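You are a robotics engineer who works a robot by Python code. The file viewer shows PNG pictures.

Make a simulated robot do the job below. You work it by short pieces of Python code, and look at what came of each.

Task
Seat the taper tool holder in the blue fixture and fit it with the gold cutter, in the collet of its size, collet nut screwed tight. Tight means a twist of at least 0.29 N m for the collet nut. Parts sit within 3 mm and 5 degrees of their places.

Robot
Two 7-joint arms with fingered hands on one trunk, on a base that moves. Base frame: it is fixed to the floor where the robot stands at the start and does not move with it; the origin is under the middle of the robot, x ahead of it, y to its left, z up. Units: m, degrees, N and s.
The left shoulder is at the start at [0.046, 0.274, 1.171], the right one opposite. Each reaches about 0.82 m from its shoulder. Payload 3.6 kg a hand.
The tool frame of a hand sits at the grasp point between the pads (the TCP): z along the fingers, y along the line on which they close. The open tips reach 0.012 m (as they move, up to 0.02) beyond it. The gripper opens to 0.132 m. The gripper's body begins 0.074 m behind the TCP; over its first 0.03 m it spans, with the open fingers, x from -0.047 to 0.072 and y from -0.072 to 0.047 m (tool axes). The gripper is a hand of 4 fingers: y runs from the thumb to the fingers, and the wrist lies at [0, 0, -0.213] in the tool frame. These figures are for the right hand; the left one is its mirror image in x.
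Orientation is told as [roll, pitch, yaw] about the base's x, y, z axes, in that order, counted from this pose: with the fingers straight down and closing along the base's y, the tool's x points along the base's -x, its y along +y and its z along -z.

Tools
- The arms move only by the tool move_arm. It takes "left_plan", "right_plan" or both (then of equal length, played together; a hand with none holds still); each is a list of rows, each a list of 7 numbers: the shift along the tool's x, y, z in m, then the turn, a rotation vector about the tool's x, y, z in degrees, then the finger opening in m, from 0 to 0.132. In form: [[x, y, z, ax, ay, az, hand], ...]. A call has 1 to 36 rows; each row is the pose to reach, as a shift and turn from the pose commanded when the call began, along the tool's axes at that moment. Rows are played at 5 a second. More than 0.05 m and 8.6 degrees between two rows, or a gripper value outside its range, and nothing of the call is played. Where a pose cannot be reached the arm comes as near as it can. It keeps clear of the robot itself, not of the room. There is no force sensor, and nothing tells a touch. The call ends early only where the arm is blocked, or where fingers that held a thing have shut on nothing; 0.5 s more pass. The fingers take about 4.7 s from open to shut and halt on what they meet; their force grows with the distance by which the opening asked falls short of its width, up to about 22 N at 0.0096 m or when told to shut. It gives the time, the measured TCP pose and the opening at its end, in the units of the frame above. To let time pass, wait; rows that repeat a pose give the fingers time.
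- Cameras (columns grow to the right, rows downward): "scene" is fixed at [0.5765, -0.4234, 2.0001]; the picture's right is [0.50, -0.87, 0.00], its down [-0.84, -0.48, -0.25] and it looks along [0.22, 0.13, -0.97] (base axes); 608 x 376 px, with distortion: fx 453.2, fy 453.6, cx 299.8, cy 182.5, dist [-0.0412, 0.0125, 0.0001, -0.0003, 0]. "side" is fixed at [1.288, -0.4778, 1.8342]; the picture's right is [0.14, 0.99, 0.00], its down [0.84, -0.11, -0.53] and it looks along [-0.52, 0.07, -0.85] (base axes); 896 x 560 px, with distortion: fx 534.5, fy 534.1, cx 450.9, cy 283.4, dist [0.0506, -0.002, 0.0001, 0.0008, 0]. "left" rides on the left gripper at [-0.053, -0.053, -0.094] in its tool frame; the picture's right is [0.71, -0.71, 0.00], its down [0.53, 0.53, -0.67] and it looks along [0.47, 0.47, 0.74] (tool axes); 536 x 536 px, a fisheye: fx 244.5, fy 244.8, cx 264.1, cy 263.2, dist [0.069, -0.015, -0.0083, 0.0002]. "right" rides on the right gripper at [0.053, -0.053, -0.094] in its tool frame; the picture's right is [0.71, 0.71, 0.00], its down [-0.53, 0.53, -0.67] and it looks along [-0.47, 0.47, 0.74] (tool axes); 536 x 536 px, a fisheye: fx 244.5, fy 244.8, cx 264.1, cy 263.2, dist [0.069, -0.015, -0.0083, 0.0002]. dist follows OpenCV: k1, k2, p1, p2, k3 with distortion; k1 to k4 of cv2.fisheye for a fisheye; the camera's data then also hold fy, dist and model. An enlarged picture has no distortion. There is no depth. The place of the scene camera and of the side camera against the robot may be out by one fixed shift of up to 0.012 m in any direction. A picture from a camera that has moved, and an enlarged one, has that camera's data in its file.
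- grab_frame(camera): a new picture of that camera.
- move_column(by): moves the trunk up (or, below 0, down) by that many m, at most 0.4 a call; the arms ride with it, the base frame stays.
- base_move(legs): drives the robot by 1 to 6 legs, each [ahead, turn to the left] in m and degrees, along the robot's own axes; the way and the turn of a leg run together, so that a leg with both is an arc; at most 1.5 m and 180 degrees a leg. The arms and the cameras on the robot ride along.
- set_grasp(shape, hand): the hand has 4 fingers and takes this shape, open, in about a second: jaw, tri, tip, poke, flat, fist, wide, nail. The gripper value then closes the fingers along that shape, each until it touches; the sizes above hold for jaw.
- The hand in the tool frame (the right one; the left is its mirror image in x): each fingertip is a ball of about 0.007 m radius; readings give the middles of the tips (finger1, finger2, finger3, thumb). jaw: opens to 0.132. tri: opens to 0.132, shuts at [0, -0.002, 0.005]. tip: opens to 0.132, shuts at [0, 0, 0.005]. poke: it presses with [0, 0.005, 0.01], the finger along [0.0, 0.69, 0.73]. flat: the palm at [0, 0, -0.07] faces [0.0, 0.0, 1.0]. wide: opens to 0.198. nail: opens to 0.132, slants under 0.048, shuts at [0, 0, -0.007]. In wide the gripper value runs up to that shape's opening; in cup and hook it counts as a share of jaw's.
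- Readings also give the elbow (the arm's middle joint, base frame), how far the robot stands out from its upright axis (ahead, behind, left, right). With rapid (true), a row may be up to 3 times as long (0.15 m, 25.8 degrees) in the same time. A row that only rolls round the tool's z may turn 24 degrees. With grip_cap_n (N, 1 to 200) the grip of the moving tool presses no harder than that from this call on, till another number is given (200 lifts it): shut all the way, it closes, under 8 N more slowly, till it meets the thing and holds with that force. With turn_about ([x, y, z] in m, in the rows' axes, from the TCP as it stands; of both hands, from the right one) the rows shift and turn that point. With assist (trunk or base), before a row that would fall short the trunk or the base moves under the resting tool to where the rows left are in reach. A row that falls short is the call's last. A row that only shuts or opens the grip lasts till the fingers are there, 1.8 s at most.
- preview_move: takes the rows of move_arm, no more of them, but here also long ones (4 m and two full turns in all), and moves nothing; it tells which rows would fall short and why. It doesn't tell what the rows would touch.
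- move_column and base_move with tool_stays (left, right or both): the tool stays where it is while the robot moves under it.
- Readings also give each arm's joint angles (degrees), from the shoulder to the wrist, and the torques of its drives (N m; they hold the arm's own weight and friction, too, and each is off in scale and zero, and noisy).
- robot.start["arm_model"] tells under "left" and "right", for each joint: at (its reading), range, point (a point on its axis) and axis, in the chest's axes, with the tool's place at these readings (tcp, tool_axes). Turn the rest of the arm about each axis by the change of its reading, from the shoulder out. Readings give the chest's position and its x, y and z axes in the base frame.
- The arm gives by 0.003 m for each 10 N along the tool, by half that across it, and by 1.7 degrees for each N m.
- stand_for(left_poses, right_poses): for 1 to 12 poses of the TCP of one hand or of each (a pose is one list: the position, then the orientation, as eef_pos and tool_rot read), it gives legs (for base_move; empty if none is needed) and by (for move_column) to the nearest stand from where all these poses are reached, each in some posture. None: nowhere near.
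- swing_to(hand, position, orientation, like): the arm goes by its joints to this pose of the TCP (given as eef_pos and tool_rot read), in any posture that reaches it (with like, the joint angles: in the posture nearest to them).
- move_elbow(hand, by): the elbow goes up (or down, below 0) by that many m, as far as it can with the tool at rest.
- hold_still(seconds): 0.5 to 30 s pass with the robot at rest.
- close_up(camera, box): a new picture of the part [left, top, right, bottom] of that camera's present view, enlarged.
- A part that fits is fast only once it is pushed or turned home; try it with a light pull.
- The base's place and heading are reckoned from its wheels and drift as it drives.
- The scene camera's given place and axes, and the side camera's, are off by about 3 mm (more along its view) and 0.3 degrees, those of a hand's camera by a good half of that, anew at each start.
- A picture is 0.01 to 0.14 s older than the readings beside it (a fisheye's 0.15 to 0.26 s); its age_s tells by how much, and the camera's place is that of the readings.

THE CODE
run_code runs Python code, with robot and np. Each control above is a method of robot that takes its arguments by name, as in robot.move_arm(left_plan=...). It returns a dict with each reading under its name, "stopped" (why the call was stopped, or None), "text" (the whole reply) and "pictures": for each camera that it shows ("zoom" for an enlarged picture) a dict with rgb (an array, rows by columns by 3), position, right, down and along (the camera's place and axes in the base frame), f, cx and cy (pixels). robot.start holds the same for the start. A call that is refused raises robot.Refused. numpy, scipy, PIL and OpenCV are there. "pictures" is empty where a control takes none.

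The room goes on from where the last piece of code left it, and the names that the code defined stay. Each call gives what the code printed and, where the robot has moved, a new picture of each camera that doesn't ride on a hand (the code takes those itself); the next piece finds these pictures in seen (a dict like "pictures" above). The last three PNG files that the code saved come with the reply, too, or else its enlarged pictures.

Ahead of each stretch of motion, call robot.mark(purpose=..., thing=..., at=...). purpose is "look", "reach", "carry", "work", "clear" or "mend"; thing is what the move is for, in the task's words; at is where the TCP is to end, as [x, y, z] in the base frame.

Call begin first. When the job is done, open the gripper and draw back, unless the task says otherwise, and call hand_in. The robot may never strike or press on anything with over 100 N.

Request:
begin()

```text
The code runs in /workdir/runs/start0.
time: 0.0
left_eef_pos: [0.4173, -0.0265, 1.1593]
left_tool_rot: [0.0, 0.1, 0.0]
left_width: 0.132
left_shape: jaw
left_fingertips: [[-0.0727, 0.0, 0.0051], [0.0, 0.0731, 0.0053], [0.0725, -0.0004, 0.0047], [0.0004, -0.0726, 0.0053]]
left_joint angles: [113.7, 23.0, -65.7, 72.3, -70.3, 103.9, -12.3]
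left_joint torques: [12.15, 6.71, 4.48, 0.55, -0.09, 0.06, 0.24]
left_elbow: [0.3311, 0.2386, 1.294]
right_eef_pos: [0.3263, -0.4568, 1.1839]
right_tool_rot: [-0.1, -0.1, 0.1]
right_width: 0.1319
right_shape: jaw
right_fingertips: [[0.0717, 0.0, 0.0049], [0.0001, 0.0721, 0.0052], [-0.0714, 0.0004, 0.0049], [-0.0008, -0.0733, 0.0043]]
right_joint angles: [80.0, 103.0, -43.9, 106.0, -62.7, 115.3, 121.9]
right_joint torques: [6.15, 3.37, 4.85, -1.32, -0.03, 0.04, -0.01]
right_elbow: [0.0962, -0.5713, 1.2628]
trunk travel left (down, up): [-0.421, 0.255]
robot x, y, heading: [-0.0025, -0.0001, 0.1]
stands out: [0.499, 0.251, 0.341, 0.64]
chest position: [0.007, 0.0, 1.143]
chest axes: [[0.9995, 0.0, -0.0308], [0.0, 1.0, 0.0001], [0.0308, -0.0001, 0.9995]]
at 0 s; pictures: scene, side
```

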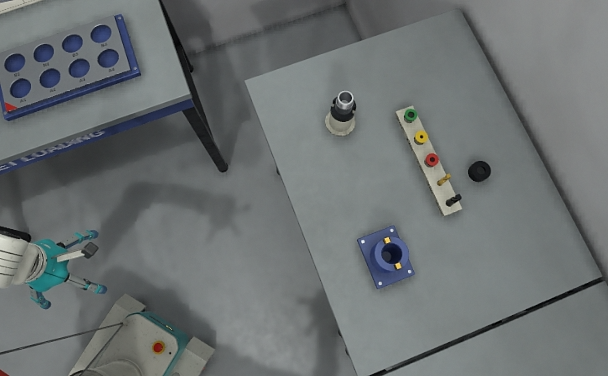

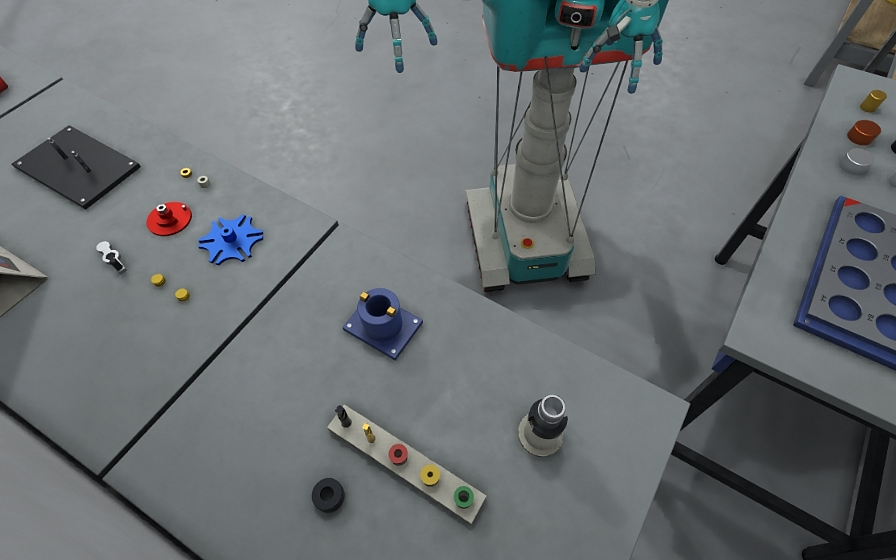

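```python
from PIL import Image
import cv2
print(robot.start.keys())
for k,v in robot.start['pictures'].items():
    print(k,{a:b for a,b in v.items() if a!='rgb'})
print(robot.start['arm_model'])
def sv(p,n): Image.fromarray(p['rgb'] if isinstance(p,dict) else p).save(n)
Z={}
def cu(cam,box,n):
    r=robot.close_up(camera=cam,box=box); p=r['pictures']['zoom']; Z[n]=p; sv(p,n+'.png'); print(n,p['rgb'].shape,{a:b for a,b in p.items() if a!='rgb'}); return p
cu('side',[333,275,433,375],'s_fix');cu('side',[493,375,593,475],'s_hold');cu('side',[300,385,500,535],'s_rack')
```

```text
dict_keys(['stopped', 'text', 'time', 'left_eef_pos', 'left_tool_rot', 'left_width', 'left_shape', 'left_fingertips', 'left_joint angles', 'left_joint torques', 'left_elbow', 'right_eef_pos', 'right_tool_rot', 'right_width', 'right_shape', 'right_fingertips', 'right_joint angles', 'right_joint torques', 'right_elbow', 'trunk travel left (down, up)', 'robot x, y, heading', 'stands out', 'chest position', 'chest axes', 'pictures', 'arm_model'])
scene {'position': array([ 0.5765, -0.4234,  2.0001]), 'right': array([ 0.4999, -0.8661,  0.    ]), 'down': array([-0.8377, -0.4835, -0.2537]), 'along': array([ 0.2198,  0.1268, -0.9673]), 'f': 453.2, 'cx': 299.8, 'cy': 182.5, 'fy': 453.6, 'dist': array([-0.0412,  0.0125,  0.0001, -0.0003,  0.    ]), 'model': 'radial', 'age_s': 0.02}
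right {'position': array([ 0.2728, -0.5085,  1.2758]), 'right': array([-7.063e-01,  7.079e-01,  7.000e-04]), 'down': array([0.5267, 0.5249, 0.6686]), 'along': array([ 0.4729,  0.4726, -0.7437]), 'f': 244.5, 'cx': 264.1, 'cy': 263.2, 'fy': 244.8, 'dist': array([ 0.069 , -0.015 , -0.0083,  0.0002]), 'model': 'fisheye', 'age_s': 0.203}
left {'position': array([ 0.4719, -0.0789,  1.2521]), 'right': array([-0.7071, -0.7071,  0.0008]), 'down': array([-0.5258,  0.5266,  0.668 ]), 'along': array([-0.4728,  0.4718, -0.7442]), 'f': 244.5, 'cx': 264.1, 'cy': 263.2, 'fy': 244.8, 'dist': array([ 0.069 , -0.015 , -0.0083,  0.0002]), 'model': 'fisheye', 'age_s': 0.222}
side {'position': array([ 1.288 , -0.4778,  1.8342]), 'right': array([0.1351, 0.9908, 0.    ]), 'down': array([ 0.8414, -0.1147, -0.5282]), 'along': array([-0.5233,  0.0713, -0.8491]), 'f': 534.5, 'cx': 450.9, 'cy': 283.4, 'fy': 534.1, 'dist': array([ 0.0506, -0.002 ,  0.0001,  0.0008,  0.    ]), 'model': 'radial', 'age_s': 0.027}
{'left': {'at': [113.72, 23.0, -65.74, 72.29, -70.29, 103.89, -12.32], 'range': [[-66.0, 170.0], [-23.0, 147.0], [-147.0, 147.0], [2.0, 144.0], [-164.0, 164.0], [-115.0, 115.0], [-172.0, 172.0]], 'point': [[0.0191, 0.2147, 0.0015], [0.0375, 0.2744, 0.0284], [0.1227, 0.2723, 0.0671], [0.3192, 0.2388, 0.1609], [0.3636, 0.1596, 0.194], [0.4028, -0.0261, 0.2422], [0.4045, -0.0261, 0.1873]], 'axis': [[0.0002, -0.9554, -0.2955], [-0.4029, -0.2705, 0.8744], [-0.9105, 0.0215, -0.4129], [0.4055, -0.1488, -0.9019], [-0.2, 0.9483, -0.2464], [0.9764, 0.2137, 0.0297], [-0.0305, 0.0001, 0.9995]], 'slides': [False, False, False, False, False, False, False], 'tcp': [0.4093, -0.0261, 0.0294], 'tool_axes': [[-0.9995, -0.0003, -0.0305], [-0.0003, 1.0, -0.0001], [0.0305, -0.0001, -0.9995]]}, 'right': {'at': [80.05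, 103.05, -43.89, 106.05, -62.72, 115.26, 121.91], 'range': [[-66.0, 170.0], [-23.0, 147.0], [-147.0, 147.0], [2.0, 144.0], [-164.0, 164.0], [-115.0, 115.0], [-172.0, 172.0]], 'point': [[0.0191, -0.2145, 0.0015], [0.0389, -0.2776, 0.0174], [0.0455, -0.3672, 0.0439], [0.0845, -0.5696, 0.1217], [0.1624, -0.5505, 0.1756], [0.3101, -0.4569, 0.2637], [0.3118, -0.4569, 0.2087]], 'axis': [[-0.0002, -0.9553, 0.2956], [-0.1721, -0.2911, -0.9411], [0.0709, -0.9565, 0.2829], [-0.5888, 0.1888, 0.7859], [0.7542, 0.4781, 0.4502], [-0.5283, 0.8489, -0.0166], [0.0309, -0.0003, -0.9995]], 'slides': [False, False, False, False, False, False, False], 'tcp': [0.3167, -0.4569, 0.0509], 'tool_axes': [[-0.9995, 0.0, -0.0309], [0.0, 1.0, -0.0003], [0.0309, -0.0003, -0.9995]]}}
s_fix (563, 896, 3) {'position': array([ 1.288 , -0.4778,  1.8342]), 'right': array([0.1351, 0.9908, 0.    ]), 'down': array([ 0.8414, -0.1147, -0.5282]), 'along': array([-0.5233,  0.0713, -0.8491]), 'f': 3012.9, 'cx': 830.0, 'cy': 47.3, 'age_s': 0.027}
s_hold (563, 896, 3) {'position': array([ 1.288 , -0.4778,  1.8342]), 'right': array([0.1351, 0.9908, 0.    ]), 'down': array([ 0.8414, -0.1147, -0.5282]), 'along': array([-0.5233,  0.0713, -0.8491]), 'f': 3032.3, 'cx': -71.2, 'cy': -517.4, 'age_s': 0.027}
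s_rack (563, 896, 3) {'position': array([ 1.288 , -0.4778,  1.8342]), 'right': array([0.1351, 0.9908, 0.    ]), 'down': array([ 0.8414, -0.1147, -0.5282]), 'along': array([-0.5233,  0.0713, -0.8491]), 'f': 2036.3, 'cx': 640.7, 'cy': -385.3, 'age_s': 0.027}
at 0 s; pictures: s_fix.png, s_hold.png, s_rack.png
```

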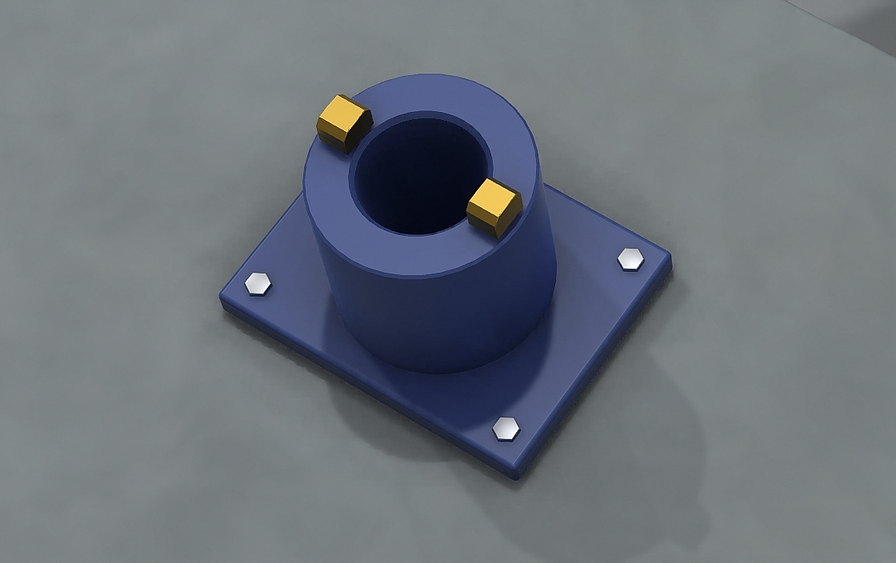

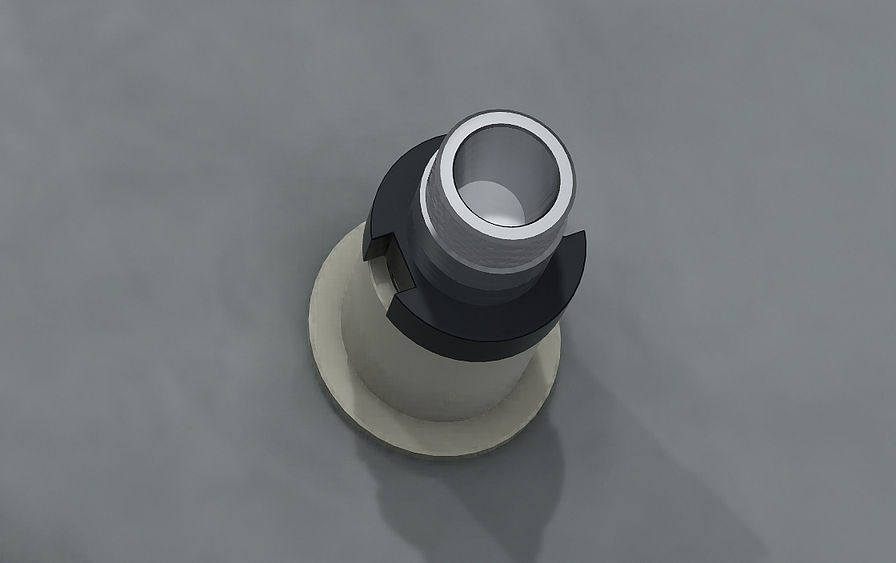

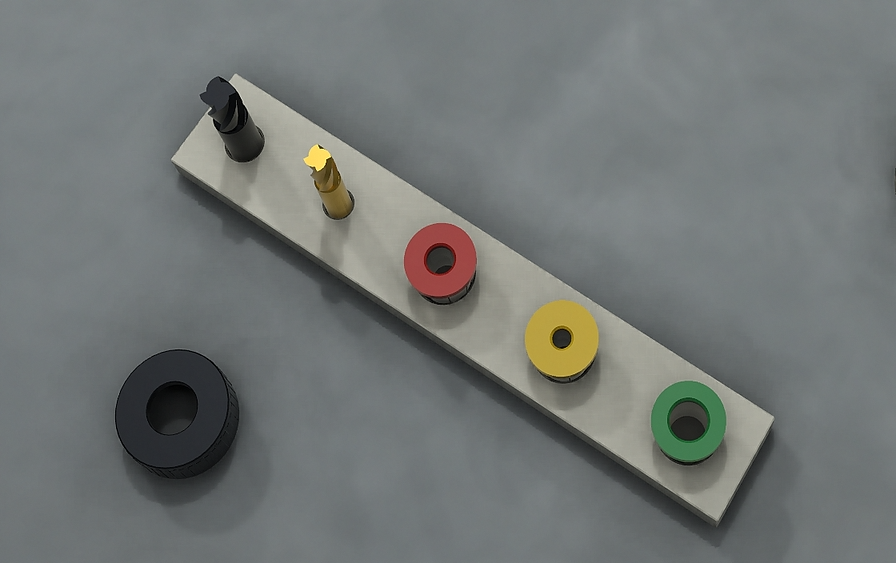

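```python
cu('scene',[347,218,427,298],'c_fix');cu('scene',[310,80,374,144],'c_hold');cu('scene',[380,100,510,220],'c_rack')
```

```text
c_fix (378, 608, 3) {'position': array([ 0.5765, -0.4234,  2.0001]), 'right': array([ 0.4999, -0.8661,  0.    ]), 'down': array([-0.8377, -0.4835, -0.2537]), 'along': array([ 0.2198,  0.1268, -0.9673]), 'f': 2125.9, 'cx': -107.1, 'cy': -166.8, 'age_s': 0.02}
c_hold (378, 608, 3) {'position': array([ 0.5765, -0.4234,  2.0001]), 'right': array([ 0.4999, -0.8661,  0.    ]), 'down': array([-0.8377, -0.4835, -0.2537]), 'along': array([ 0.2198,  0.1268, -0.9673]), 'f': 2663.6, 'cx': 55.2, 'cy': 603.7, 'age_s': 0.02}
c_rack (378, 608, 3) {'position': array([ 0.5765, -0.4234,  2.0001]), 'right': array([ 0.4999, -0.8661,  0.    ]), 'down': array([-0.8377, -0.4835, -0.2537]), 'along': array([ 0.2198,  0.1268, -0.9673]), 'f': 1413.4, 'cx': -152.5, 'cy': 259.6, 'age_s': 0.02}
at 0 s; pictures: c_fix.png, c_hold.png, c_rack.png
```

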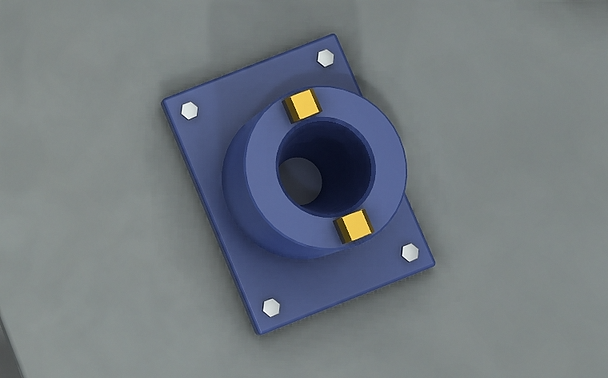

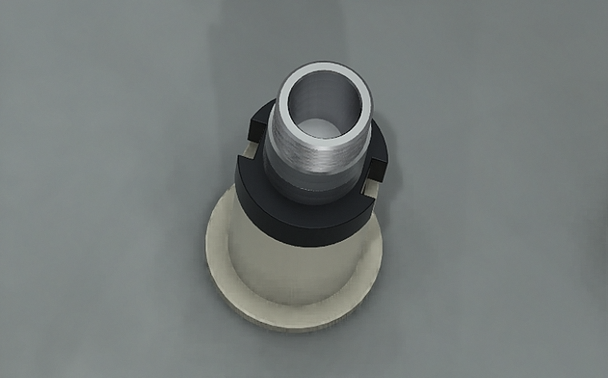

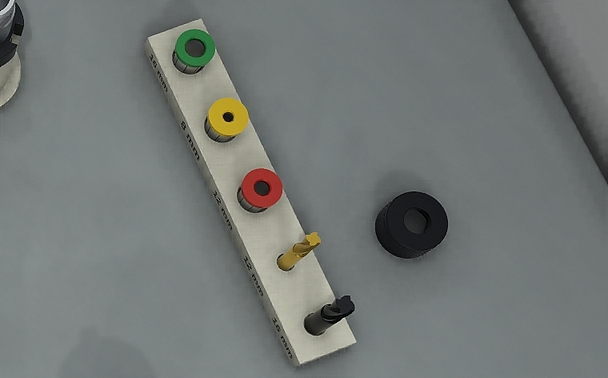

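```python
cu('side',[325,395,425,470],'s_cut');cu('scene',[420,150,500,214],'c_cut');cu('side',[295,455,395,525],'s_nut')
```

```text
s_cut (563, 896, 3) {'position': array([ 1.288 , -0.4778,  1.8342]), 'right': array([0.1351, 0.9908, 0.    ]), 'down': array([ 0.8414, -0.1147, -0.5282]), 'along': array([-0.5233,  0.0713, -0.8491]), 'f': 4044.2, 'cx': 1019.9, 'cy': -841.0, 'age_s': 0.027}
c_cut (378, 608, 3) {'position': array([ 0.5765, -0.4234,  2.0001]), 'right': array([ 0.4999, -0.8661,  0.    ]), 'down': array([-0.8377, -0.4835, -0.2537]), 'along': array([ 0.2198,  0.1268, -0.9673]), 'f': 2653.2, 'cx': -639.9, 'cy': 191.7, 'age_s': 0.02}
s_nut (563, 896, 3) {'position': array([ 1.288 , -0.4778,  1.8342]), 'right': array([0.1351, 0.9908, 0.    ]), 'down': array([ 0.8414, -0.1147, -0.5282]), 'along': array([-0.5233,  0.0713, -0.8491]), 'f': 4358.6, 'cx': 1304.5, 'cy': -1387.9, 'age_s': 0.027}
at 0 s; pictures: s_cut.png, c_cut.png, s_nut.png
```

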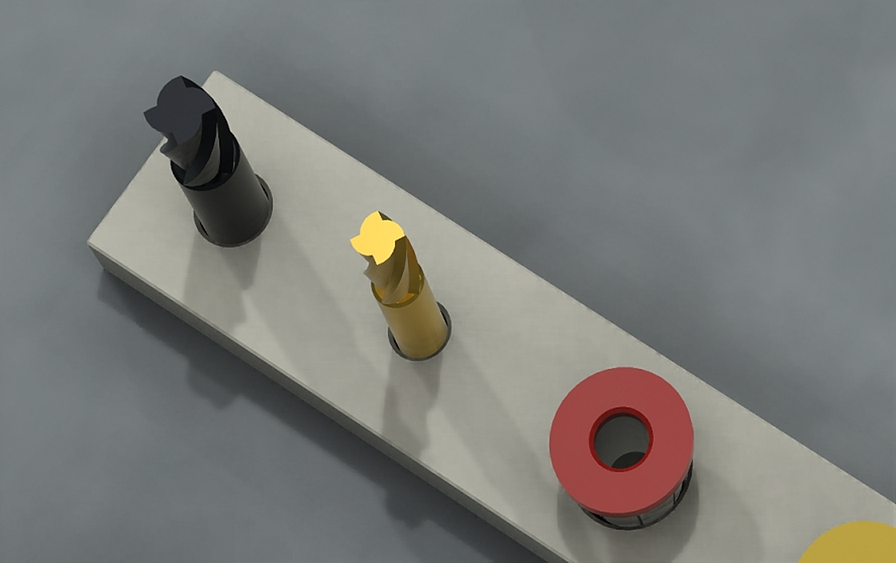

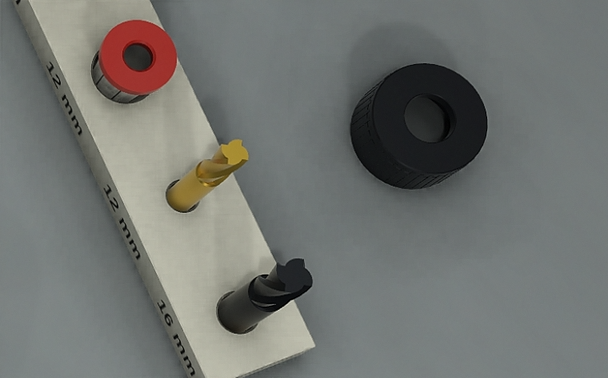

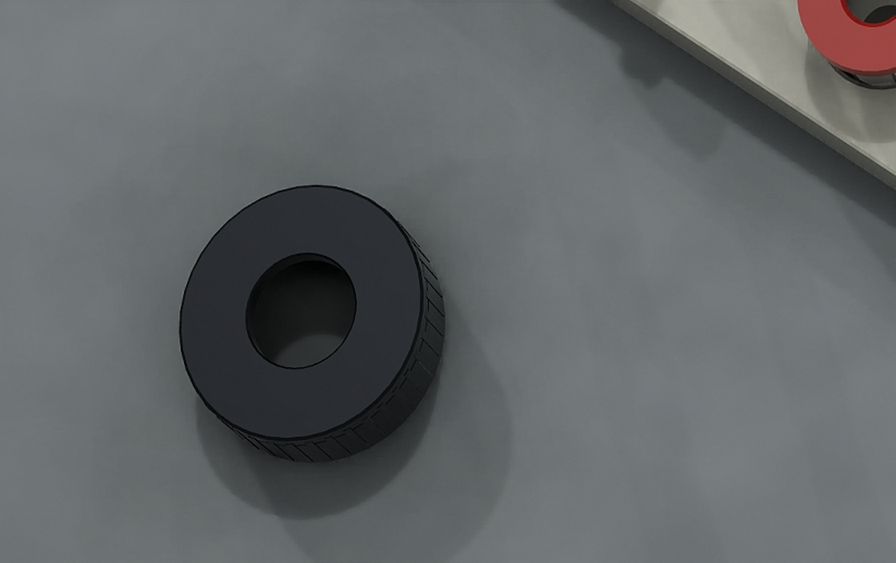

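```python
sv(robot.start['pictures']['left'],'l.png');sv(robot.start['pictures']['right'],'r.png'); cu('side',[330,0,470,90],'s_hand')
```

```text
s_hand (563, 896, 3) {'position': array([ 1.288 , -0.4778,  1.8342]), 'right': array([0.1351, 0.9908, 0.    ]), 'down': array([ 0.8414, -0.1147, -0.5282]), 'along': array([-0.5233,  0.0713, -0.8491]), 'f': 3424.9, 'cx': 771.6, 'cy': 1792.7, 'age_s': 0.027}
at 0 s; pictures: l.png, r.png, s_hand.png
```

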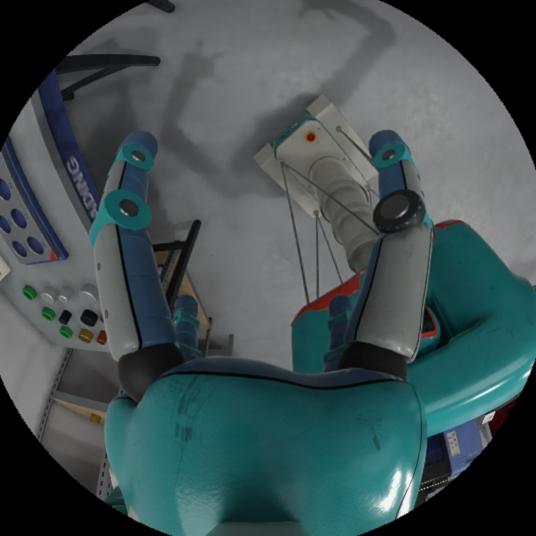

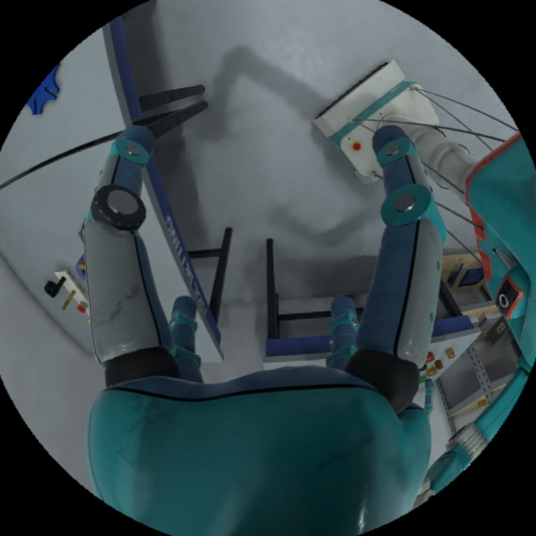

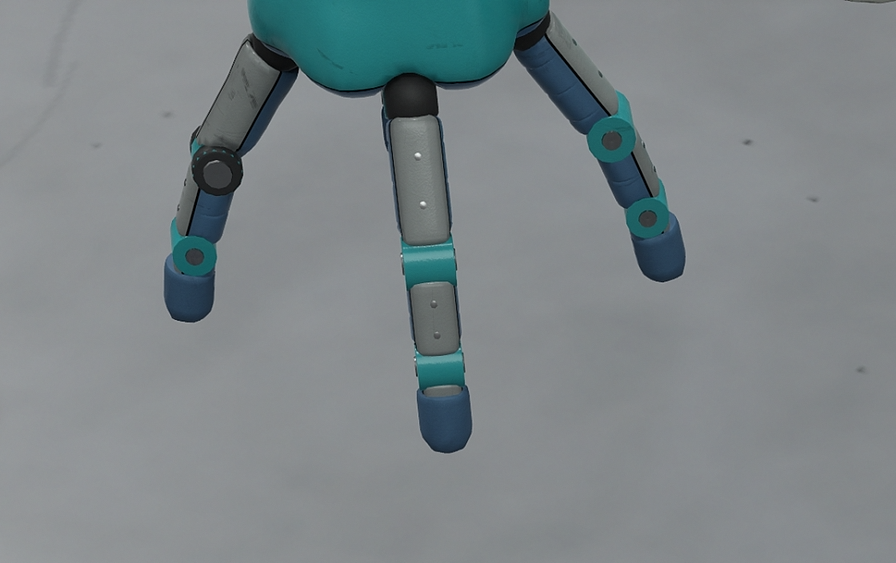

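```python
from scipy.spatial.transform import Rotation as Rot
from scipy.optimize import least_squares
np.set_printoptions(precision=4,suppress=True,linewidth=150)
def axes(p):
    M=np.array([p['right'],p['down'],p['along']]).T
    U,_,Vt=np.linalg.svd(M); return U@Vt
def ray(p,uv):
    uv=np.array(uv,float)
    K=np.array([[p['f'],0,p['cx']],[0,p.get('fy',p['f']),p['cy']],[0,0,1]])
    if p.get('model')=='fisheye': n=cv2.fisheye.undistortPoints(uv.reshape(1,1,2),K,np.array(p['dist'])).ravel()
    elif p.get('model')=='radial': n=cv2.undistortPoints(uv.reshape(1,1,2),K,np.array(p['dist'])).ravel()
    else: n=np.array([(uv[0]-p['cx'])/K[0,0],(uv[1]-p['cy'])/K[1,1]])
    d=axes(p)@np.array([n[0],n[1],1]); return np.array(p['position']),d/np.linalg.norm(d)
def proj(p,X):
    X=np.atleast_2d(X); c=(X-np.array(p['position']))@axes(p)
    K=np.array([[p['f'],0,p['cx']],[0,p.get('fy',p['f']),p['cy']],[0,0,1]])
    if p.get('model')=='fisheye': return cv2.fisheye.projectPoints(c.reshape(-1,1,3),np.zeros(3),np.zeros(3),K,np.array(p['dist']))[0].reshape(-1,2)
    if p.get('model')=='radial': return cv2.projectPoints(c.reshape(-1,1,3),np.zeros(3),np.zeros(3),K,np.array(p['dist']))[0].reshape(-1,2)
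    return np.c_[c[:,0]/c[:,2]*K[0,0]+K[0,2],c[:,1]/c[:,2]*K[1,1]+K[1,2]]
def tri(*obs):
    A=np.zeros((3,3));b=np.zeros(3);rs=[ray(p,uv) for p,uv in obs]
    for o,d in rs:
        M=np.eye(3)-np.outer(d,d);A+=M;b+=M@o
    X=np.linalg.solve(A,b); return X,[round(1000*np.linalg.norm(np.cross(X-o,d)),2) for o,d in rs]
def onz(p,uv,z):
    o,d=ray(p,uv); return o+d*(z-o[2])/d[2]
pairs={
'bolt1':(('s_fix',(258,283)),('c_fix',(410,252))),
'bolt2':(('s_fix',(506,428)),('c_fix',(326,58))),
'bolt3':(('s_fix',(630.5,258.5)),('c_fix',(190,110))),
'keyA':(('s_fix',(340,113)),('c_fix',(356,225))),
'keyB':(('s_fix',(493,198)),('c_fix',(304,104))),
'fixtop':(('s_fix',(421,173)),('c_fix',(326,167))),
'holdtop':(('s_hold',(506.5,175.5)),('c_hold',(325,104))),
'gold':(('s_cut',(378,237)),('c_cut',(234.5,152))),
'black':(('s_cut',(180,108)),('c_cut',(294,276))),
'goldbase':(('s_cut',(420,329)),('c_cut',(184,196))),
'red':(('s_cut',(621.5,440)),('c_cut',(138.5,57))),
'nut':(('s_nut',(301,311)),('c_cut',(430.5,118))),
'rackc1':(('s_cut',(88,241)),('c_cut',(315,346))),
'yellow':(('s_rack',(562,338)),('c_rack',(228.5,116.5))),
'green':(('s_rack',(689,420)),('c_rack',(195.5,47.5))),
}
T={}
for k,(a,b) in pairs.items():
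    X,e=tri((Z[a[0]],a[1]),(Z[b[0]],b[1]));T[k]=X;print(k,X,e)
```

```text
bolt1 [ 0.7705 -0.6164  0.8814] [np.float64(3.96), np.float64(3.96)]
bolt2 [ 0.8388 -0.5331  0.8817] [np.float64(3.63), np.float64(3.63)]
bolt3 [ 0.7787 -0.4838  0.8813] [np.float64(3.54), np.float64(3.54)]
keyA [ 0.7547 -0.5744  0.9639] [np.float64(3.24), np.float64(3.24)]
keyB [ 0.7941 -0.5261  0.9637] [np.float64(3.33), np.float64(3.33)]
fixtop [ 0.7745 -0.5503  0.9519] [np.float64(3.71), np.float64(3.71)]
holdtop [ 1.0319 -0.2835  1.0213] [np.float64(1.73), np.float64(1.73)]
gold [ 1.0049 -0.5837  0.9606] [np.float64(3.03), np.float64(3.03)]
black [ 0.9698 -0.6261  0.9605] [np.float64(3.38), np.float64(3.38)]
goldbase [ 1.0051 -0.5838  0.8902] [np.float64(3.47), np.float64(3.47)]
red [ 1.0427 -0.5375  0.9123] [np.float64(2.95), np.float64(2.95)]
nut [ 1.0867 -0.66    0.898 ] [np.float64(3.37), np.float64(3.37)]
rackc1 [ 0.9734 -0.6606  0.8892] [np.float64(3.68), np.float64(3.68)]
yellow [ 1.0838 -0.4873  0.9133] [np.float64(2.68), np.float64(2.68)]
green [ 1.1247 -0.4372  0.9135] [np.float64(2.45), np.float64(2.45)]
at 0 s; pictures: none, as the robot has not moved
```

```python
S=robot.start['pictures']['side'];C=robot.start['pictures']['scene']
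th=np.radians(-39.3);U=np.array([np.cos(th),np.sin(th),0]);V=np.array([-np.sin(th),np.cos(th),0])
def uv(X): return np.array([X@U,X@V,X[2]])
for k in T: print(k,uv(T[k]))
X,e=tri((S,(689,402)),(C,(245,81)));print('table corner',X,e,uv(X))
print('seam',uv(onz(S,(337,222),0.87)))
X,e=tri((S,(723,345)),(C,(190,95)));print('other table corner',X,e,uv(X))
print('other table edge',onz(S,(837,66),X[2]),uv(onz(S,(837,66),X[2])))
for nm,p,px in [('leg other',C,(224,170)),('leg other2',S,(720,262)),('leg this',C,(278,172)),('leg this2',C,(339,334)),('leg this3',C,(347,352)),('basefr',S,(485,290)),('basefl',S,(594,278))]:
    X=onz(p,px,0.03 if 'base' in nm else 0.0);print(nm,X,uv(X))
def poses(yaw): return [[*T['holdtop'][:2],0.99,0,0,yaw],[*T['holdtop'][:2],1.09,0,0,yaw],[*T['fixtop'][:2],1.12,0,0,yaw],[*T['fixtop'][:2],0.99,0,0,yaw],[*T['red'][:2],0.91,0,0,yaw],[*T['gold'][:2],0.94,0,0,yaw],[*T['nut'][:2],0.888,0,0,yaw]]
for h in ['left','right']:
    r=robot.stand_for(**{h+'_poses':poses(-40)});print(h,r)
cu('side',[570,0,690,100],'s_lh');cu('scene',[15,220,125,320],'c_lh');cu('side',[440,40,640,300],'s_base')
```

```text
bolt1 [0.9866 0.0111 0.8814]
bolt2 [0.9868 0.1187 0.8817]
bolt3 [0.909  0.1188 0.8813]
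keyA [0.9478 0.0335 0.9639]
keyB [0.9477 0.0959 0.9637]
fixtop [0.9479 0.0647 0.9519]
holdtop [0.9781 0.4342 1.0213]
gold [1.1473 0.1848 0.9606]
black [1.1471 0.1298 0.9605]
goldbase [1.1475 0.1848 0.8902]
red [1.1474 0.2445 0.9123]
nut [1.259  0.1776 0.898 ]
rackc1 [1.1717 0.1053 0.8892]
yellow [1.1473 0.3093 0.9133]
green [1.1473 0.3741 0.9135]
table corner [1.0084 0.0016 0.8693] [np.float64(2.18), np.float64(2.18)] [0.7793 0.6399 0.8693]
seam [ 0.7834 -0.1756  0.87  ]
other table corner [0.9014 0.1159 0.8575] [np.float64(2.64), np.float64(2.64)] [0.6242 0.6606 0.8575]
other table edge [0.1291 0.755  0.8575] [-0.3783  0.666   0.8575]
leg other [0.9081 0.1705 0.    ] [0.5947 0.7071 0.    ]
leg other2 [ 0.2039  0.7801 -0.    ] [-0.3363  0.7328 -0.    ]
leg this [ 1.024  -0.0496  0.    ] [0.8239 0.6102 0.    ]
leg this2 [ 0.5425 -0.6339  0.    ] [ 0.8213 -0.1469  0.    ]
leg this3 [ 0.496  -0.6977  0.    ] [ 0.8258 -0.2257  0.    ]
basefr [ 0.2246 -0.1971  0.03  ] [ 0.2987 -0.0103  0.03  ]
basefl [0.2279 0.242  0.03  ] [0.0231 0.3316 0.03  ]
left {'stopped': None, 'text': 'legs: [[0.0, -33.7], [0.5408, 0.0], [0.0, -56.3]]\nby: 0.0', 'legs': [[0.0, -33.7], [0.5408, 0.0], [0.0, -56.3]], 'by': 0.0, 'pictures': {}}
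right {'stopped': None, 'text': 'legs: [[0.0, -15.9], [0.546, 0.0], [0.0, 30.9]]\nby: -0.1', 'legs': [[0.0, -15.9], [0.546, 0.0], [0.0, 30.9]], 'by': -0.1, 'pictures': {}}
s_lh (563, 896, 3) {'position': array([ 1.288 , -0.4778,  1.8342]), 'right': array([0.1351, 0.9908, 0.    ]), 'down': array([ 0.8414, -0.1147, -0.5282]), 'along': array([-0.5233,  0.0713, -0.8491]), 'f': 3059.5, 'cx': -560.2, 'cy': 1597.3, 'age_s': 0.027}
c_lh (378, 608, 3) {'position': array([ 0.5765, -0.4234,  2.0001]), 'right': array([ 0.4999, -0.8661,  0.    ]), 'down': array([-0.8377, -0.4835, -0.2537]), 'along': array([ 0.2198,  0.1268, -0.9673]), 'f': 1676.9, 'cx': 1165.0, 'cy': -139.7, 'age_s': 0.02}
s_base (563, 896, 3) {'position': array([ 1.288 , -0.4778,  1.8342]), 'right': array([0.1351, 0.9908, 0.    ]), 'down': array([ 0.8414, -0.1147, -0.5282]), 'along': array([-0.5233,  0.0713, -0.8491]), 'f': 1167.8, 'cx': 254.7, 'cy': 526.9, 'age_s': 0.027}
at 0 s; pictures: scene, side, s_lh.png, c_lh.png, s_base.png
```

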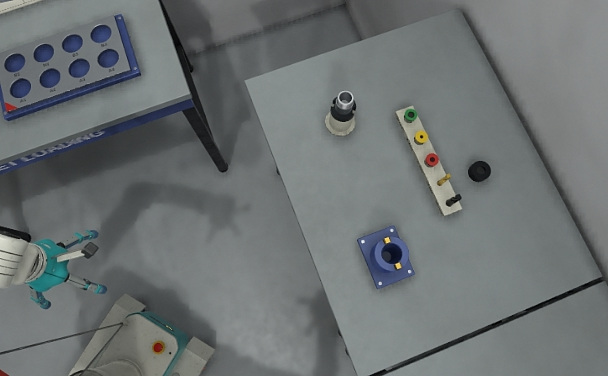

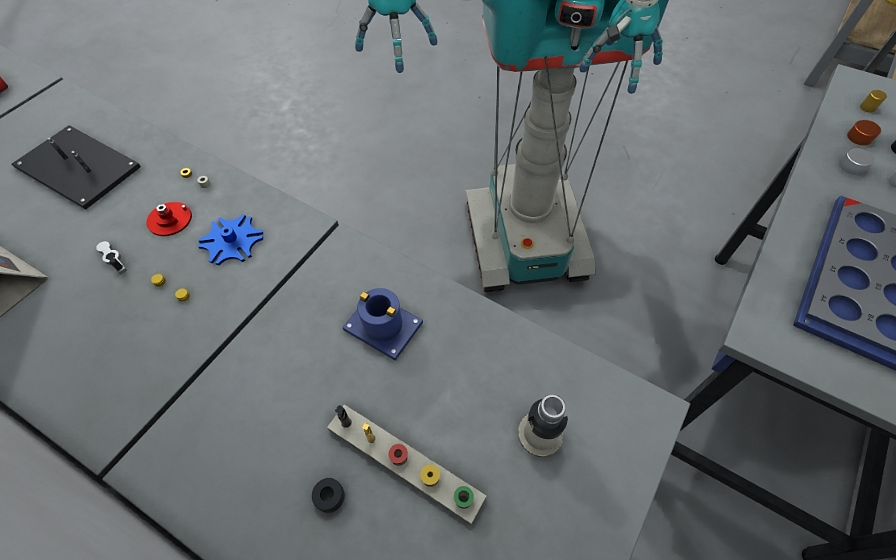

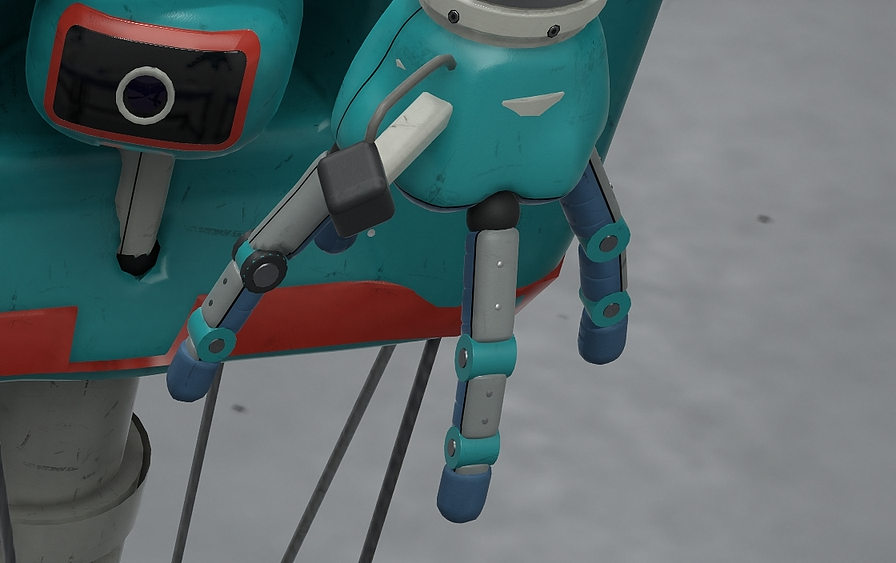

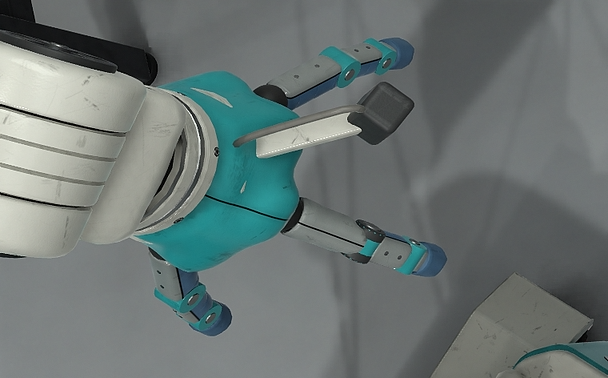

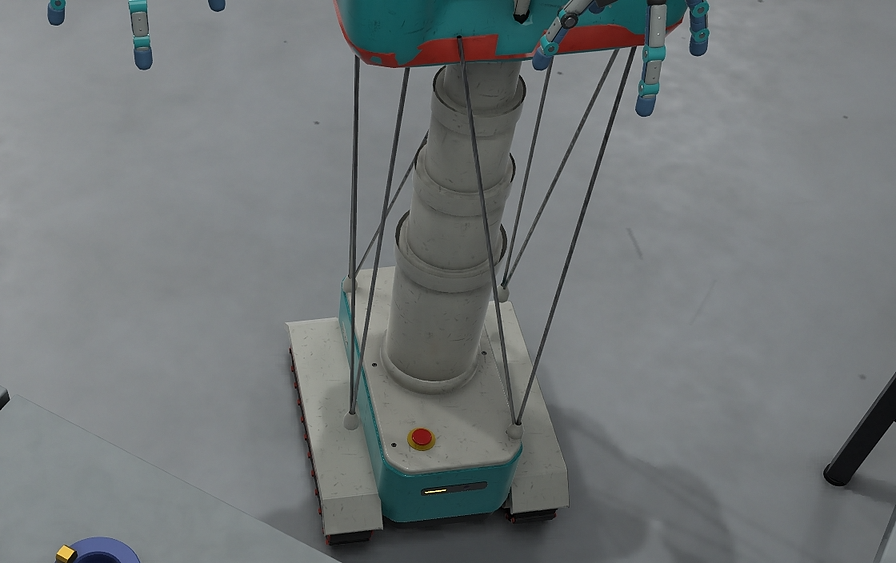

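```python
AM=robot.start['arm_model']
R0=np.diag([-1.,1,-1])
def rpy2R(r): return Rot.from_euler('xyz',r,degrees=True).as_matrix()@R0
def R2rpy(R): return Rot.from_matrix(R@R0).as_euler('xyz',degrees=True)
def fk(h,q,full=False):
    m=AM[h];R=np.eye(3);t=np.zeros(3);pts=[];axs=[]
    for i in range(7):
        a=np.array(m['axis'][i]);a=a/np.linalg.norm(a);p=np.array(m['point'][i])
        pts.append(R@p+t);axs.append(R@a)
        Ri=Rot.from_rotvec(a*np.radians(q[i]-m['at'][i])).as_matrix()
        t=R@(p-Ri@p)+t;R=R@Ri
    P=R@np.array(m['tcp'])+t;RR=R@np.array(m['tool_axes']).T
    return (P,RR,np.array(pts),np.array(axs)) if full else (P,RR)
def ik(h,P,R,q0,w=1e-5):
    rg=np.array(AM[h]['range'])
    def f(q):
        p,r=fk(h,q);return np.r_[p-P,0.2*Rot.from_matrix(r@R.T).as_rotvec(),w*(q-q0)]
    s=least_squares(f,np.clip(q0,rg[:,0]+1.01,rg[:,1]-1.01),bounds=(rg[:,0]+1,rg[:,1]-1),x_scale=50)
    return s.x,np.linalg.norm(s.fun[:6])
def chest(x,y,hd,dz=0):
    Rz=Rot.from_euler('z',hd,degrees=True).as_matrix()
    return np.array([x,y,0])+Rz@np.array([0.0095,0,1.143+dz]),Rz@np.array(robot.start['chest axes']).T
def test(h,u,v,hd,yaw,dz=0):
    b=u*U+v*V;c,Rc=chest(b[0],b[1],hd,dz);q=np.array(AM[h]['at']);print(h,u,v,hd,b)
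    for p in poses(yaw):
        q,e=ik(h,Rc.T@(np.array(p[:3])-c),Rc.T@rpy2R(p[3:]),q);pts=fk(h,q,True)[2];print('  ',np.round(q),round(e*1000,1),'elbow',uv(c+Rc@pts[3]))
test('left',0.55,0.05,-60,-40)
test('left',0.54,0.08,-75,-40)
test('left',0.54,0.053,-90,-40)
test('left',0.6,0.0,-39,-40)
test('right',0.52,0.25,0,-40)
# chest bottom front edge
for x in (0.08,0.1,0.12,0.14):
    o,d=ray(Z['s_base'],(375,67));a=o+d*(x-o[0])/d[0];o,d=ray(Z['s_base'],(665,43));b=o+d*(x-o[0])/d[0];print(a,b)
```

```text
left 0.55 0.05 -60 [ 0.4573 -0.3097  0.    ]
   [ 92. 125. -97. 127. -78.  79. -52.] 0.0 elbow [0.7382 0.5891 1.25  ]
   [100. 125. -84. 121. -68.  98. -52.] 0.0 elbow [0.7392 0.5888 1.2504]
   [118.  61. -84. 114. -58.  87.   5.] 0.0 elbow [0.9516 0.3541 1.3332]
   [106.  57. -92. 122. -75.  73.  12.] 0.0 elbow [0.9815 0.3422 1.2778]
   [ 88.  74. -98.  92. -78.  69. -38.] 0.0 elbow [0.9615 0.4443 1.2193]
   [ 93.  67. -97.  90. -76.  73. -32.] 0.0 elbow [0.9777 0.4066 1.229 ]
   [ 85.  45. -94.  43. -72.  76. -58.] 0.0 elbow [1.007  0.307  1.1601]
left 0.54 0.08 -75 [ 0.4685 -0.2801  0.    ]
   [ 73. 146. -90. 133. -73.  73. -56.] 8.6 elbow [0.7476 0.5633 1.2864]
   [116. 146. -90. 127. -72. 114. -48.] 3.7 elbow [0.7708 0.5864 1.1817]
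   [121.  76. -89. 123. -57.  87.  14.] 0.0 elbow [0.9961 0.3501 1.3331]
   [107.  72. -97. 132. -76.  72.  21.] 0.0 elbow [1.0248 0.331  1.286 ]
   [  90.   95. -107.  106.  -79.   65.  -32.] 0.0 elbow [0.9869 0.4546 1.2407]
   [  95.   88. -105.  104.  -77.   69.  -26.] 0.0 elbow [1.0068 0.4193 1.248 ]
   [  84.   71. -102.   68.  -70.   68.  -47.] 0.0 elbow [1.0449 0.3465 1.1978]
left 0.54 0.053 -90 [ 0.4514 -0.301   0.    ]
   [ -22.  146.  -96.  117.   36.   51. -171.] 53.2 elbow [0.9714 0.2903 1.3752]
   [ -39.  146. -103.   99.   40.   86. -171.] 87.0 elbow [0.9989 0.2654 1.3552]
   [ 20. 146.   2. 134. -32.  71.  -8.] 0.0 elbow [0.8948 0.3403 1.4032]
   [-58. 118.  67. 143. -74.  74.  22.] 0.2 elbow [1.0311 0.3326 1.2738]
   [-65.  91.  49. 111. -85.  73. -35.] 0.0 elbow [0.9661 0.4553 1.2031]
   [-62.  99.  51. 112. -81.  75. -28.] 0.0 elbow [0.9952 0.421  1.2224]
   [-65. 128.  23.  79. -46.  52. -57.] 0.0 elbow [1.0486 0.2925 1.263 ]
left 0.6 0.0 -39 [ 0.4643 -0.38    0.    ]
   [ 84.  98. -83. 116. -77.  80. -57.] 0.0 elbow [0.7256 0.5694 1.2441]
   [ 94.  99. -77. 110. -69.  96. -58.] 0.0 elbow [0.7226 0.5642 1.2633]
   [117.  45. -78. 108. -59.  87.  -4.] 0.0 elbow [0.9041 0.3507 1.3316]
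   [106.  41. -87. 116. -75.  75.   2.] 0.0 elbow [0.9348 0.3458 1.2705]
   [ 90.  50. -93.  78. -78.  74. -47.] 0.0 elbow [0.9264 0.4165 1.196 ]
   [ 94.  44. -91.  76. -76.  77. -42.] 0.0 elbow [0.9404 0.3792 1.2094]
   [ 89.  12. -88.  11. -76.  80. -76.] 13.4 elbow [0.9555 0.2271 1.1306]
right 0.52 0.25 0 [ 0.5607 -0.1359  0.    ]
   [ 133.   35. -138.   96.  -33.   49.  171.] 0.0 elbow [0.9235 0.208  1.3751]
   [ 141.   39. -136.   91.  -29.   63.  168.] 0.0 elbow [0.9051 0.1753 1.4098]
   [118. 124. -84. 138. -56. 106. 171.] 0.0 elbow [ 0.8783 -0.1999  1.2382]
   [ 163.  145. -146.  143.  -87.  114.  170.] 11.7 elbow [ 0.8825 -0.1879  1.0884]
   [ 104.   72. -123.   94.  -67.   58.  158.] 0.0 elbow [1.0264 0.0233 1.2652]
   [ 109.   84. -124.  100.  -70.   63.  154.] 0.0 elbow [ 1.0067 -0.0362  1.2762]
   [  91.   70. -117.   64.  -58.   64.  130.] 0.0 elbow [1.0397 0.0272 1.2152]
[ 0.08   -0.1637  0.913 ] [0.08   0.2064 0.9107]
[ 0.1    -0.1689  0.9283] [0.1    0.1951 0.926 ]
[ 0.12   -0.1741  0.9435] [0.12   0.1837 0.9413]
[ 0.14   -0.1793  0.9588] [0.14   0.1724 0.9566]
at 0 s; pictures: none, as the robot has not moved
```

```python
def circ(p,pts,z):
    P=np.array([onz(p,q,z)[:2] for q in pts]);A=np.c_[2*P,np.ones(len(P))];s=np.linalg.lstsq(A,(P**2).sum(1),rcond=None)[0]
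    r=np.sqrt(s[2]+s[0]**2+s[1]**2);return s[:2],r,np.std(np.linalg.norm(P-s[:2],axis=1))
def zr(p,pts,c):
    def f(x): return [np.linalg.norm(onz(p,q,x[0])[:2]-c)-x[1] for q in pts]
    s=least_squares(f,[0.95,0.03]);return s.x,np.std(s.fun)
p=Z['s_hold']
c,r,e=circ(p,[(453,170),(503,125),(560,180),(511,227)],1.0213);print('bore',c,r,e)
print('thread top',zr(p,[(576,183),(500,110),(545,122),(460,125)],c))
print('flange top',zr(p,[(372,238),(397,293),(585,231),(500,341),(445,134),(385,178),(560,314),(440,330)],c))
print('flange bot',zr(p,[(364,260),(387,315),(490,361),(430,350),(545,342)],c))
print('thread bot',zr(p,[(421,195),(440,245),(500,274),(545,259)],c))
print('body bot',zr(p,[(412,235),(440,285),(490,305),(530,291)],c))
print('stand base',zr(p,[(309,320),(440,456),(561,345),(350,420),(335,250)],c))
for q in [(372,238),(397,293),(585,231),(393,232),(415,287)]:
    d=onz(p,q,0.971)[:2]-c;print(np.degrees(np.arctan2(d[1],d[0])),np.linalg.norm(d),d)
p=Z['c_hold']
c,r,e=circ(p,[(288,105),(325,69),(362,104),(325,139)],1.0213);print('bore',c,r,e)
print('flange top',zr(p,[(238,155),(251,120),(387,163),(382,182),(310,228),(260,210),(360,213)],c))
for q in [(238,155),(251,120),(387,163),(376,198)]:
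    d=onz(p,q,0.971)[:2]-c;print(np.degrees(np.arctan2(d[1],d[0])),np.linalg.norm(d),d)
p=Z['s_fix']
c,r,e=circ(p,[(305,180),(425,74),(538,165),(415,275)],0.952);print('fix',c,r,e)
print('bore',circ(p,[(349,178),(425,111),(493,168),(415,236)],0.952))
p=Z['s_nut']
c,r,e=circ(p,[(246,318),(305,253),(356,305),(297,368)],0.898);print('nut bore',c,r,e)
print('nut top',circ(p,[(181,325),(315,186),(422,295),(290,437)],0.898))
print('nut bottom',zr(p,[(446,322),(310,462),(400,428),(260,450),(432,380)],c))
p=Z['s_cut']
print('red',circ(p,[(550,442),(622,367),(693,438),(622,514)],0.9125),circ(p,[(589,440),(622,406),(654,438),(621,472)],0.9125),circ(p,[(594,441),(622,413),(650,440),(621,469)],0.9125))
print('cutter',np.linalg.norm(onz(p,(372,287),0.925)-onz(p,(424,275),0.925)))
print(tri((Z['s_cut'],(398,281)),(Z['c_cut'],(211,172))))
test('left',0.56,0.04,-58,-38)
def drive(legs,x=-0.0025,y=0,h=0.1):
    for d,t in legs:
        ch=d*np.sinc(np.radians(t)/2/np.pi);a=np.radians(h+t/2);x+=ch*np.cos(a);y+=ch*np.sin(a);h+=t
    return np.array([x,y,h])
b=0.56*U+0.04*V
s=least_squares(lambda x:(drive([[0.15,x[0]],[x[1],x[2]]])-[b[0],b[1],-58])*[1,1,.01],[-25,.4,-30]);print(s.x,s.fun)
```

```text
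bore [ 1.0321 -0.2818] 0.014628206812472507 8.83172087991559e-05
thread top (array([1.0239, 0.0183]), np.float64(0.00031571739136260847))
flange top (array([0.9705, 0.031 ]), np.float64(0.00033473234184843765))
flange bot (array([0.9555, 0.0326]), np.float64(0.0004884972899410679))
thread bot (array([0.9994, 0.0207]), np.float64(0.00012137454411861657))
body bot (array([0.9745, 0.0212]), np.float64(0.0008329961626412198))
stand base (array([0.8756, 0.0396]), np.float64(0.0007227634977527887))
-95.23318099427975 0.031058759752916644 [-0.0028 -0.0309]
-62.87634411895969 0.03058278762405854 [ 0.0139 -0.0272]
83.53465117640303 0.031042838968825325 [0.0035 0.0308]
-98.70309228037219 0.02479253147779352 [-0.0038 -0.0245]
-59.21518569399577 0.02527174188902359 [ 0.0129 -0.0217]
bore [ 1.0316 -0.2852] 0.015003819631576674 0.00020927333599092326
flange top (array([0.9674, 0.0311]), np.float64(0.0004016514488501125))
118.95498934531294 0.03140751932707057 [-0.0152  0.0275]
87.34922309331802 0.030489487320775378 [0.0014 0.0305]
-65.66064407367914 0.030900284135027253 [ 0.0127 -0.0282]
-96.19218861542589 0.03181187368113913 [-0.0034 -0.0316]
fix [ 0.7748 -0.5464] 0.03892337859007613 0.00013755188145799814
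bore (array([ 0.7749, -0.5466]), np.float64(0.024126668508539298), np.float64(1.2244925760233514e-05))
nut bore [ 1.0869 -0.6566] 0.011114865542044963 3.922852309733925e-06
nut top (array([ 1.0868, -0.6565]), np.float64(0.02429115204976373), np.float64(6.591414212790307e-05))
nut bottom (array([0.871 , 0.0248]), np.float64(0.00017521564745031398))
red (array([ 1.043 , -0.5346]), np.float64(0.016125559910490864), np.float64(0.00011016717886132945)) (array([ 1.0428, -0.5346]), np.float64(0.007283303310862132), np.float64(3.2318418965657605e-06)) (array([ 1.0433, -0.5345]), np.float64(0.00622681973812093), np.float64(4.696444604427125e-05))
cutter 0.011837311588369396
(array([ 1.0052, -0.5837,  0.9288]), [np.float64(3.23), np.float64(3.23)])
left 0.56 0.04 -58 [ 0.4587 -0.3237  0.    ]
   [ 92. 124. -96. 127. -77.  79. -51.] 0.0 elbow [0.7354 0.5843 1.2508]
   [100. 124. -84. 121. -68.  98. -52.] 0.0 elbow [0.7359 0.584  1.2516]
   [118.  60. -84. 115. -58.  86.   7.] 0.0 elbow [0.9501 0.3541 1.3359]
   [106.  56. -92. 123. -75.  73.  14.] 0.0 elbow [0.9813 0.3415 1.2803]
   [ 89.  73. -99.  93. -78.  69. -36.] 0.0 elbow [0.9606 0.4431 1.2199]
   [ 93.  66. -97.  91. -76.  73. -30.] 0.0 elbow [0.9771 0.4058 1.2302]
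   [ 85.  45. -94.  45. -72.  76. -56.] 0.0 elbow [1.0081 0.3083 1.1618]
[-26.9523   0.4342 -31.1477] [-0. -0. -0.]
at 0 s; pictures: none, as the robot has not moved
```

```python
robot.mark(purpose='reach',thing='taper tool holder',at=[0.657,-0.691,1.159])
r=robot.base_move(legs=[[0.15,-27],[0.434,-31.1]]);last=r
print(r['text'])
def grab(cam='left'):
    g=robot.grab_frame(camera=cam);return g['pictures'][cam]
pl=grab();sv(pl,'l.png')
```

```text
time: 4.6
left_eef_pos: [0.6783, -0.6669, 1.1593]
left_tool_rot: [0.0, 0.1, -57.6]
left_width: 0.132
left_shape: jaw
left_fingertips: [[-0.0727, 0.0, 0.0051], [0.0, 0.0731, 0.0053], [0.0725, -0.0004, 0.0047], [0.0004, -0.0726, 0.0053]]
left_joint angles: [113.8, 22.8, -65.8, 72.1, -70.3, 103.9, -12.3]
left_joint torques: [11.91, 6.6, 4.6, 0.59, -0.05, 0.07, 0.24]
left_elbow: [0.8569, -0.4535, 1.2952]
right_eef_pos: [0.2658, -0.8191, 1.1836]
right_tool_rot: [0.0, 0.1, -57.5]
right_width: 0.1319
right_shape: jaw
right_fingertips: [[0.0717, 0.0, 0.0049], [0.0001, 0.0721, 0.0052], [-0.0714, 0.0004, 0.0049], [-0.0008, -0.0733, 0.0043]]
right_joint angles: [80.0, 103.1, -43.9, 106.0, -62.8, 115.3, 121.8]
right_joint torques: [6.02, 3.06, 5.16, -1.14, -0.03, 0.07, 0.01]
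right_elbow: [0.0496, -0.6839, 1.2606]
trunk travel left (down, up): [-0.421, 0.255]
robot x, y, heading: [0.4786, -0.2972, -57.6]
stands out: [0.499, 0.253, 0.341, 0.641]
chest position: [0.4811, -0.3064, 1.1434]
chest axes: [[0.5357, -0.8439, -0.0309], [0.8443, 0.5359, 0.0002], [0.0163, -0.0262, 0.9995]]
at 5 s; pictures: scene, side, l.png
```

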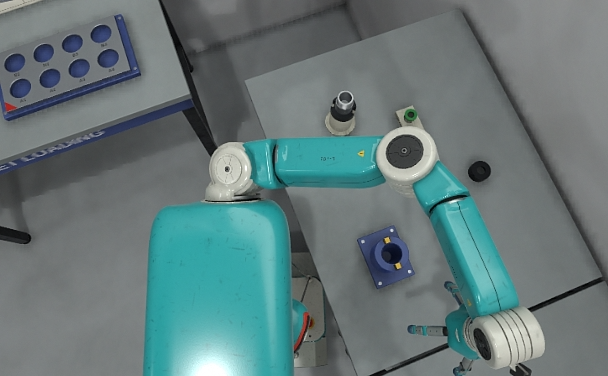

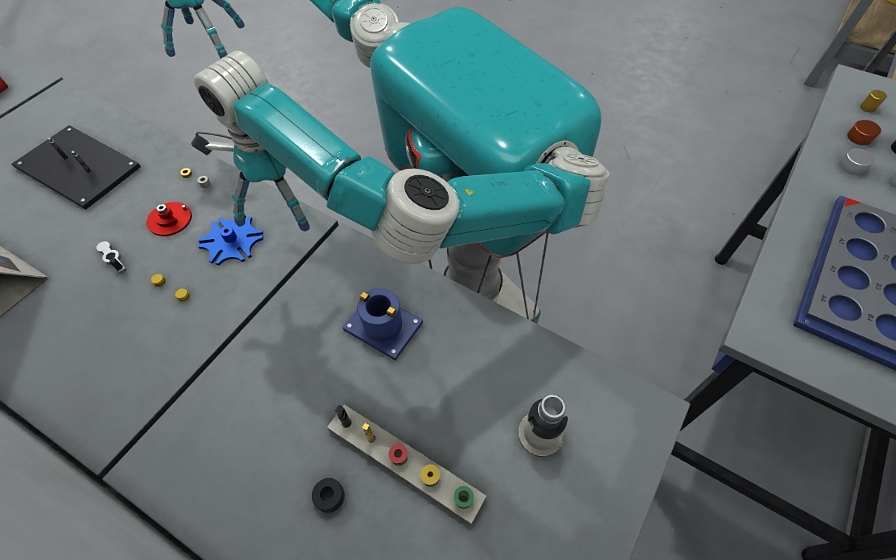

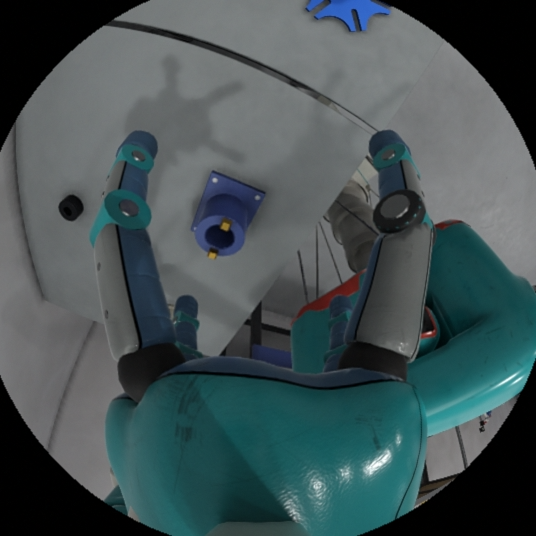

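```python
ST={}
def cu(cam,box,n,save=True):
    r=robot.close_up(camera=cam,box=[int(round(b)) for b in box]); p=r['pictures']['zoom']; p['cam']=cam; p['state']=last; Z[n]=p
    if save: sv(p,n+'.png')
    return p
for n,p in Z.items(): p['cam']='side' if n[0]=='s' else 'scene'
def cuX(cam,X,half,n,save=True):
    p=grab(cam) if cam=='left' else robot.start['pictures'][cam]
    q=proj(p,X)[0];H,W=p['rgb'].shape[:2];hx=half*W/H
    q=np.array([np.clip(q[0],hx,W-hx),np.clip(q[1],half,H-half)])
    return cu(cam,[q[0]-hx,q[1]-half,q[0]+hx,q[1]+half],n,save)
print({a:b for a,b in pl.items() if a!='rgb'})
p=cu('left',[178,165,278,265],'h0_fix');print({a:b for a,b in p.items() if a not in('rgb','state')})
cu('left',[35,170,110,245],'h0_nut');cu('side',[190,140,340,240],'s0_hand')
g=robot.grab_frame(camera='left');print(g.keys(),g['text'])
```

```text
{'position': array([ 0.6637, -0.7415,  1.2526]), 'right': array([-0.976 ,  0.2178,  0.0008]), 'down': array([0.1622, 0.7244, 0.67  ]), 'along': array([ 0.1453,  0.654 , -0.7424]), 'f': 244.5, 'cx': 264.1, 'cy': 263.2, 'fy': 244.8, 'dist': array([ 0.069 , -0.015 , -0.0083,  0.0002]), 'model': 'fisheye', 'age_s': 0.213}
{'position': array([ 0.6637, -0.7415,  1.2526]), 'right': array([-0.976 ,  0.2178,  0.0008]), 'down': array([0.1622, 0.7244, 0.67  ]), 'along': array([ 0.1453,  0.654 , -0.7424]), 'f': 1211.1, 'cx': 462.9, 'cy': 526.7, 'age_s': 0.213, 'cam': 'left'}
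dict_keys(['stopped', 'text', 'taken', 'pictures']) taken
at 5 s; pictures: h0_fix.png, h0_nut.png, s0_hand.png
```

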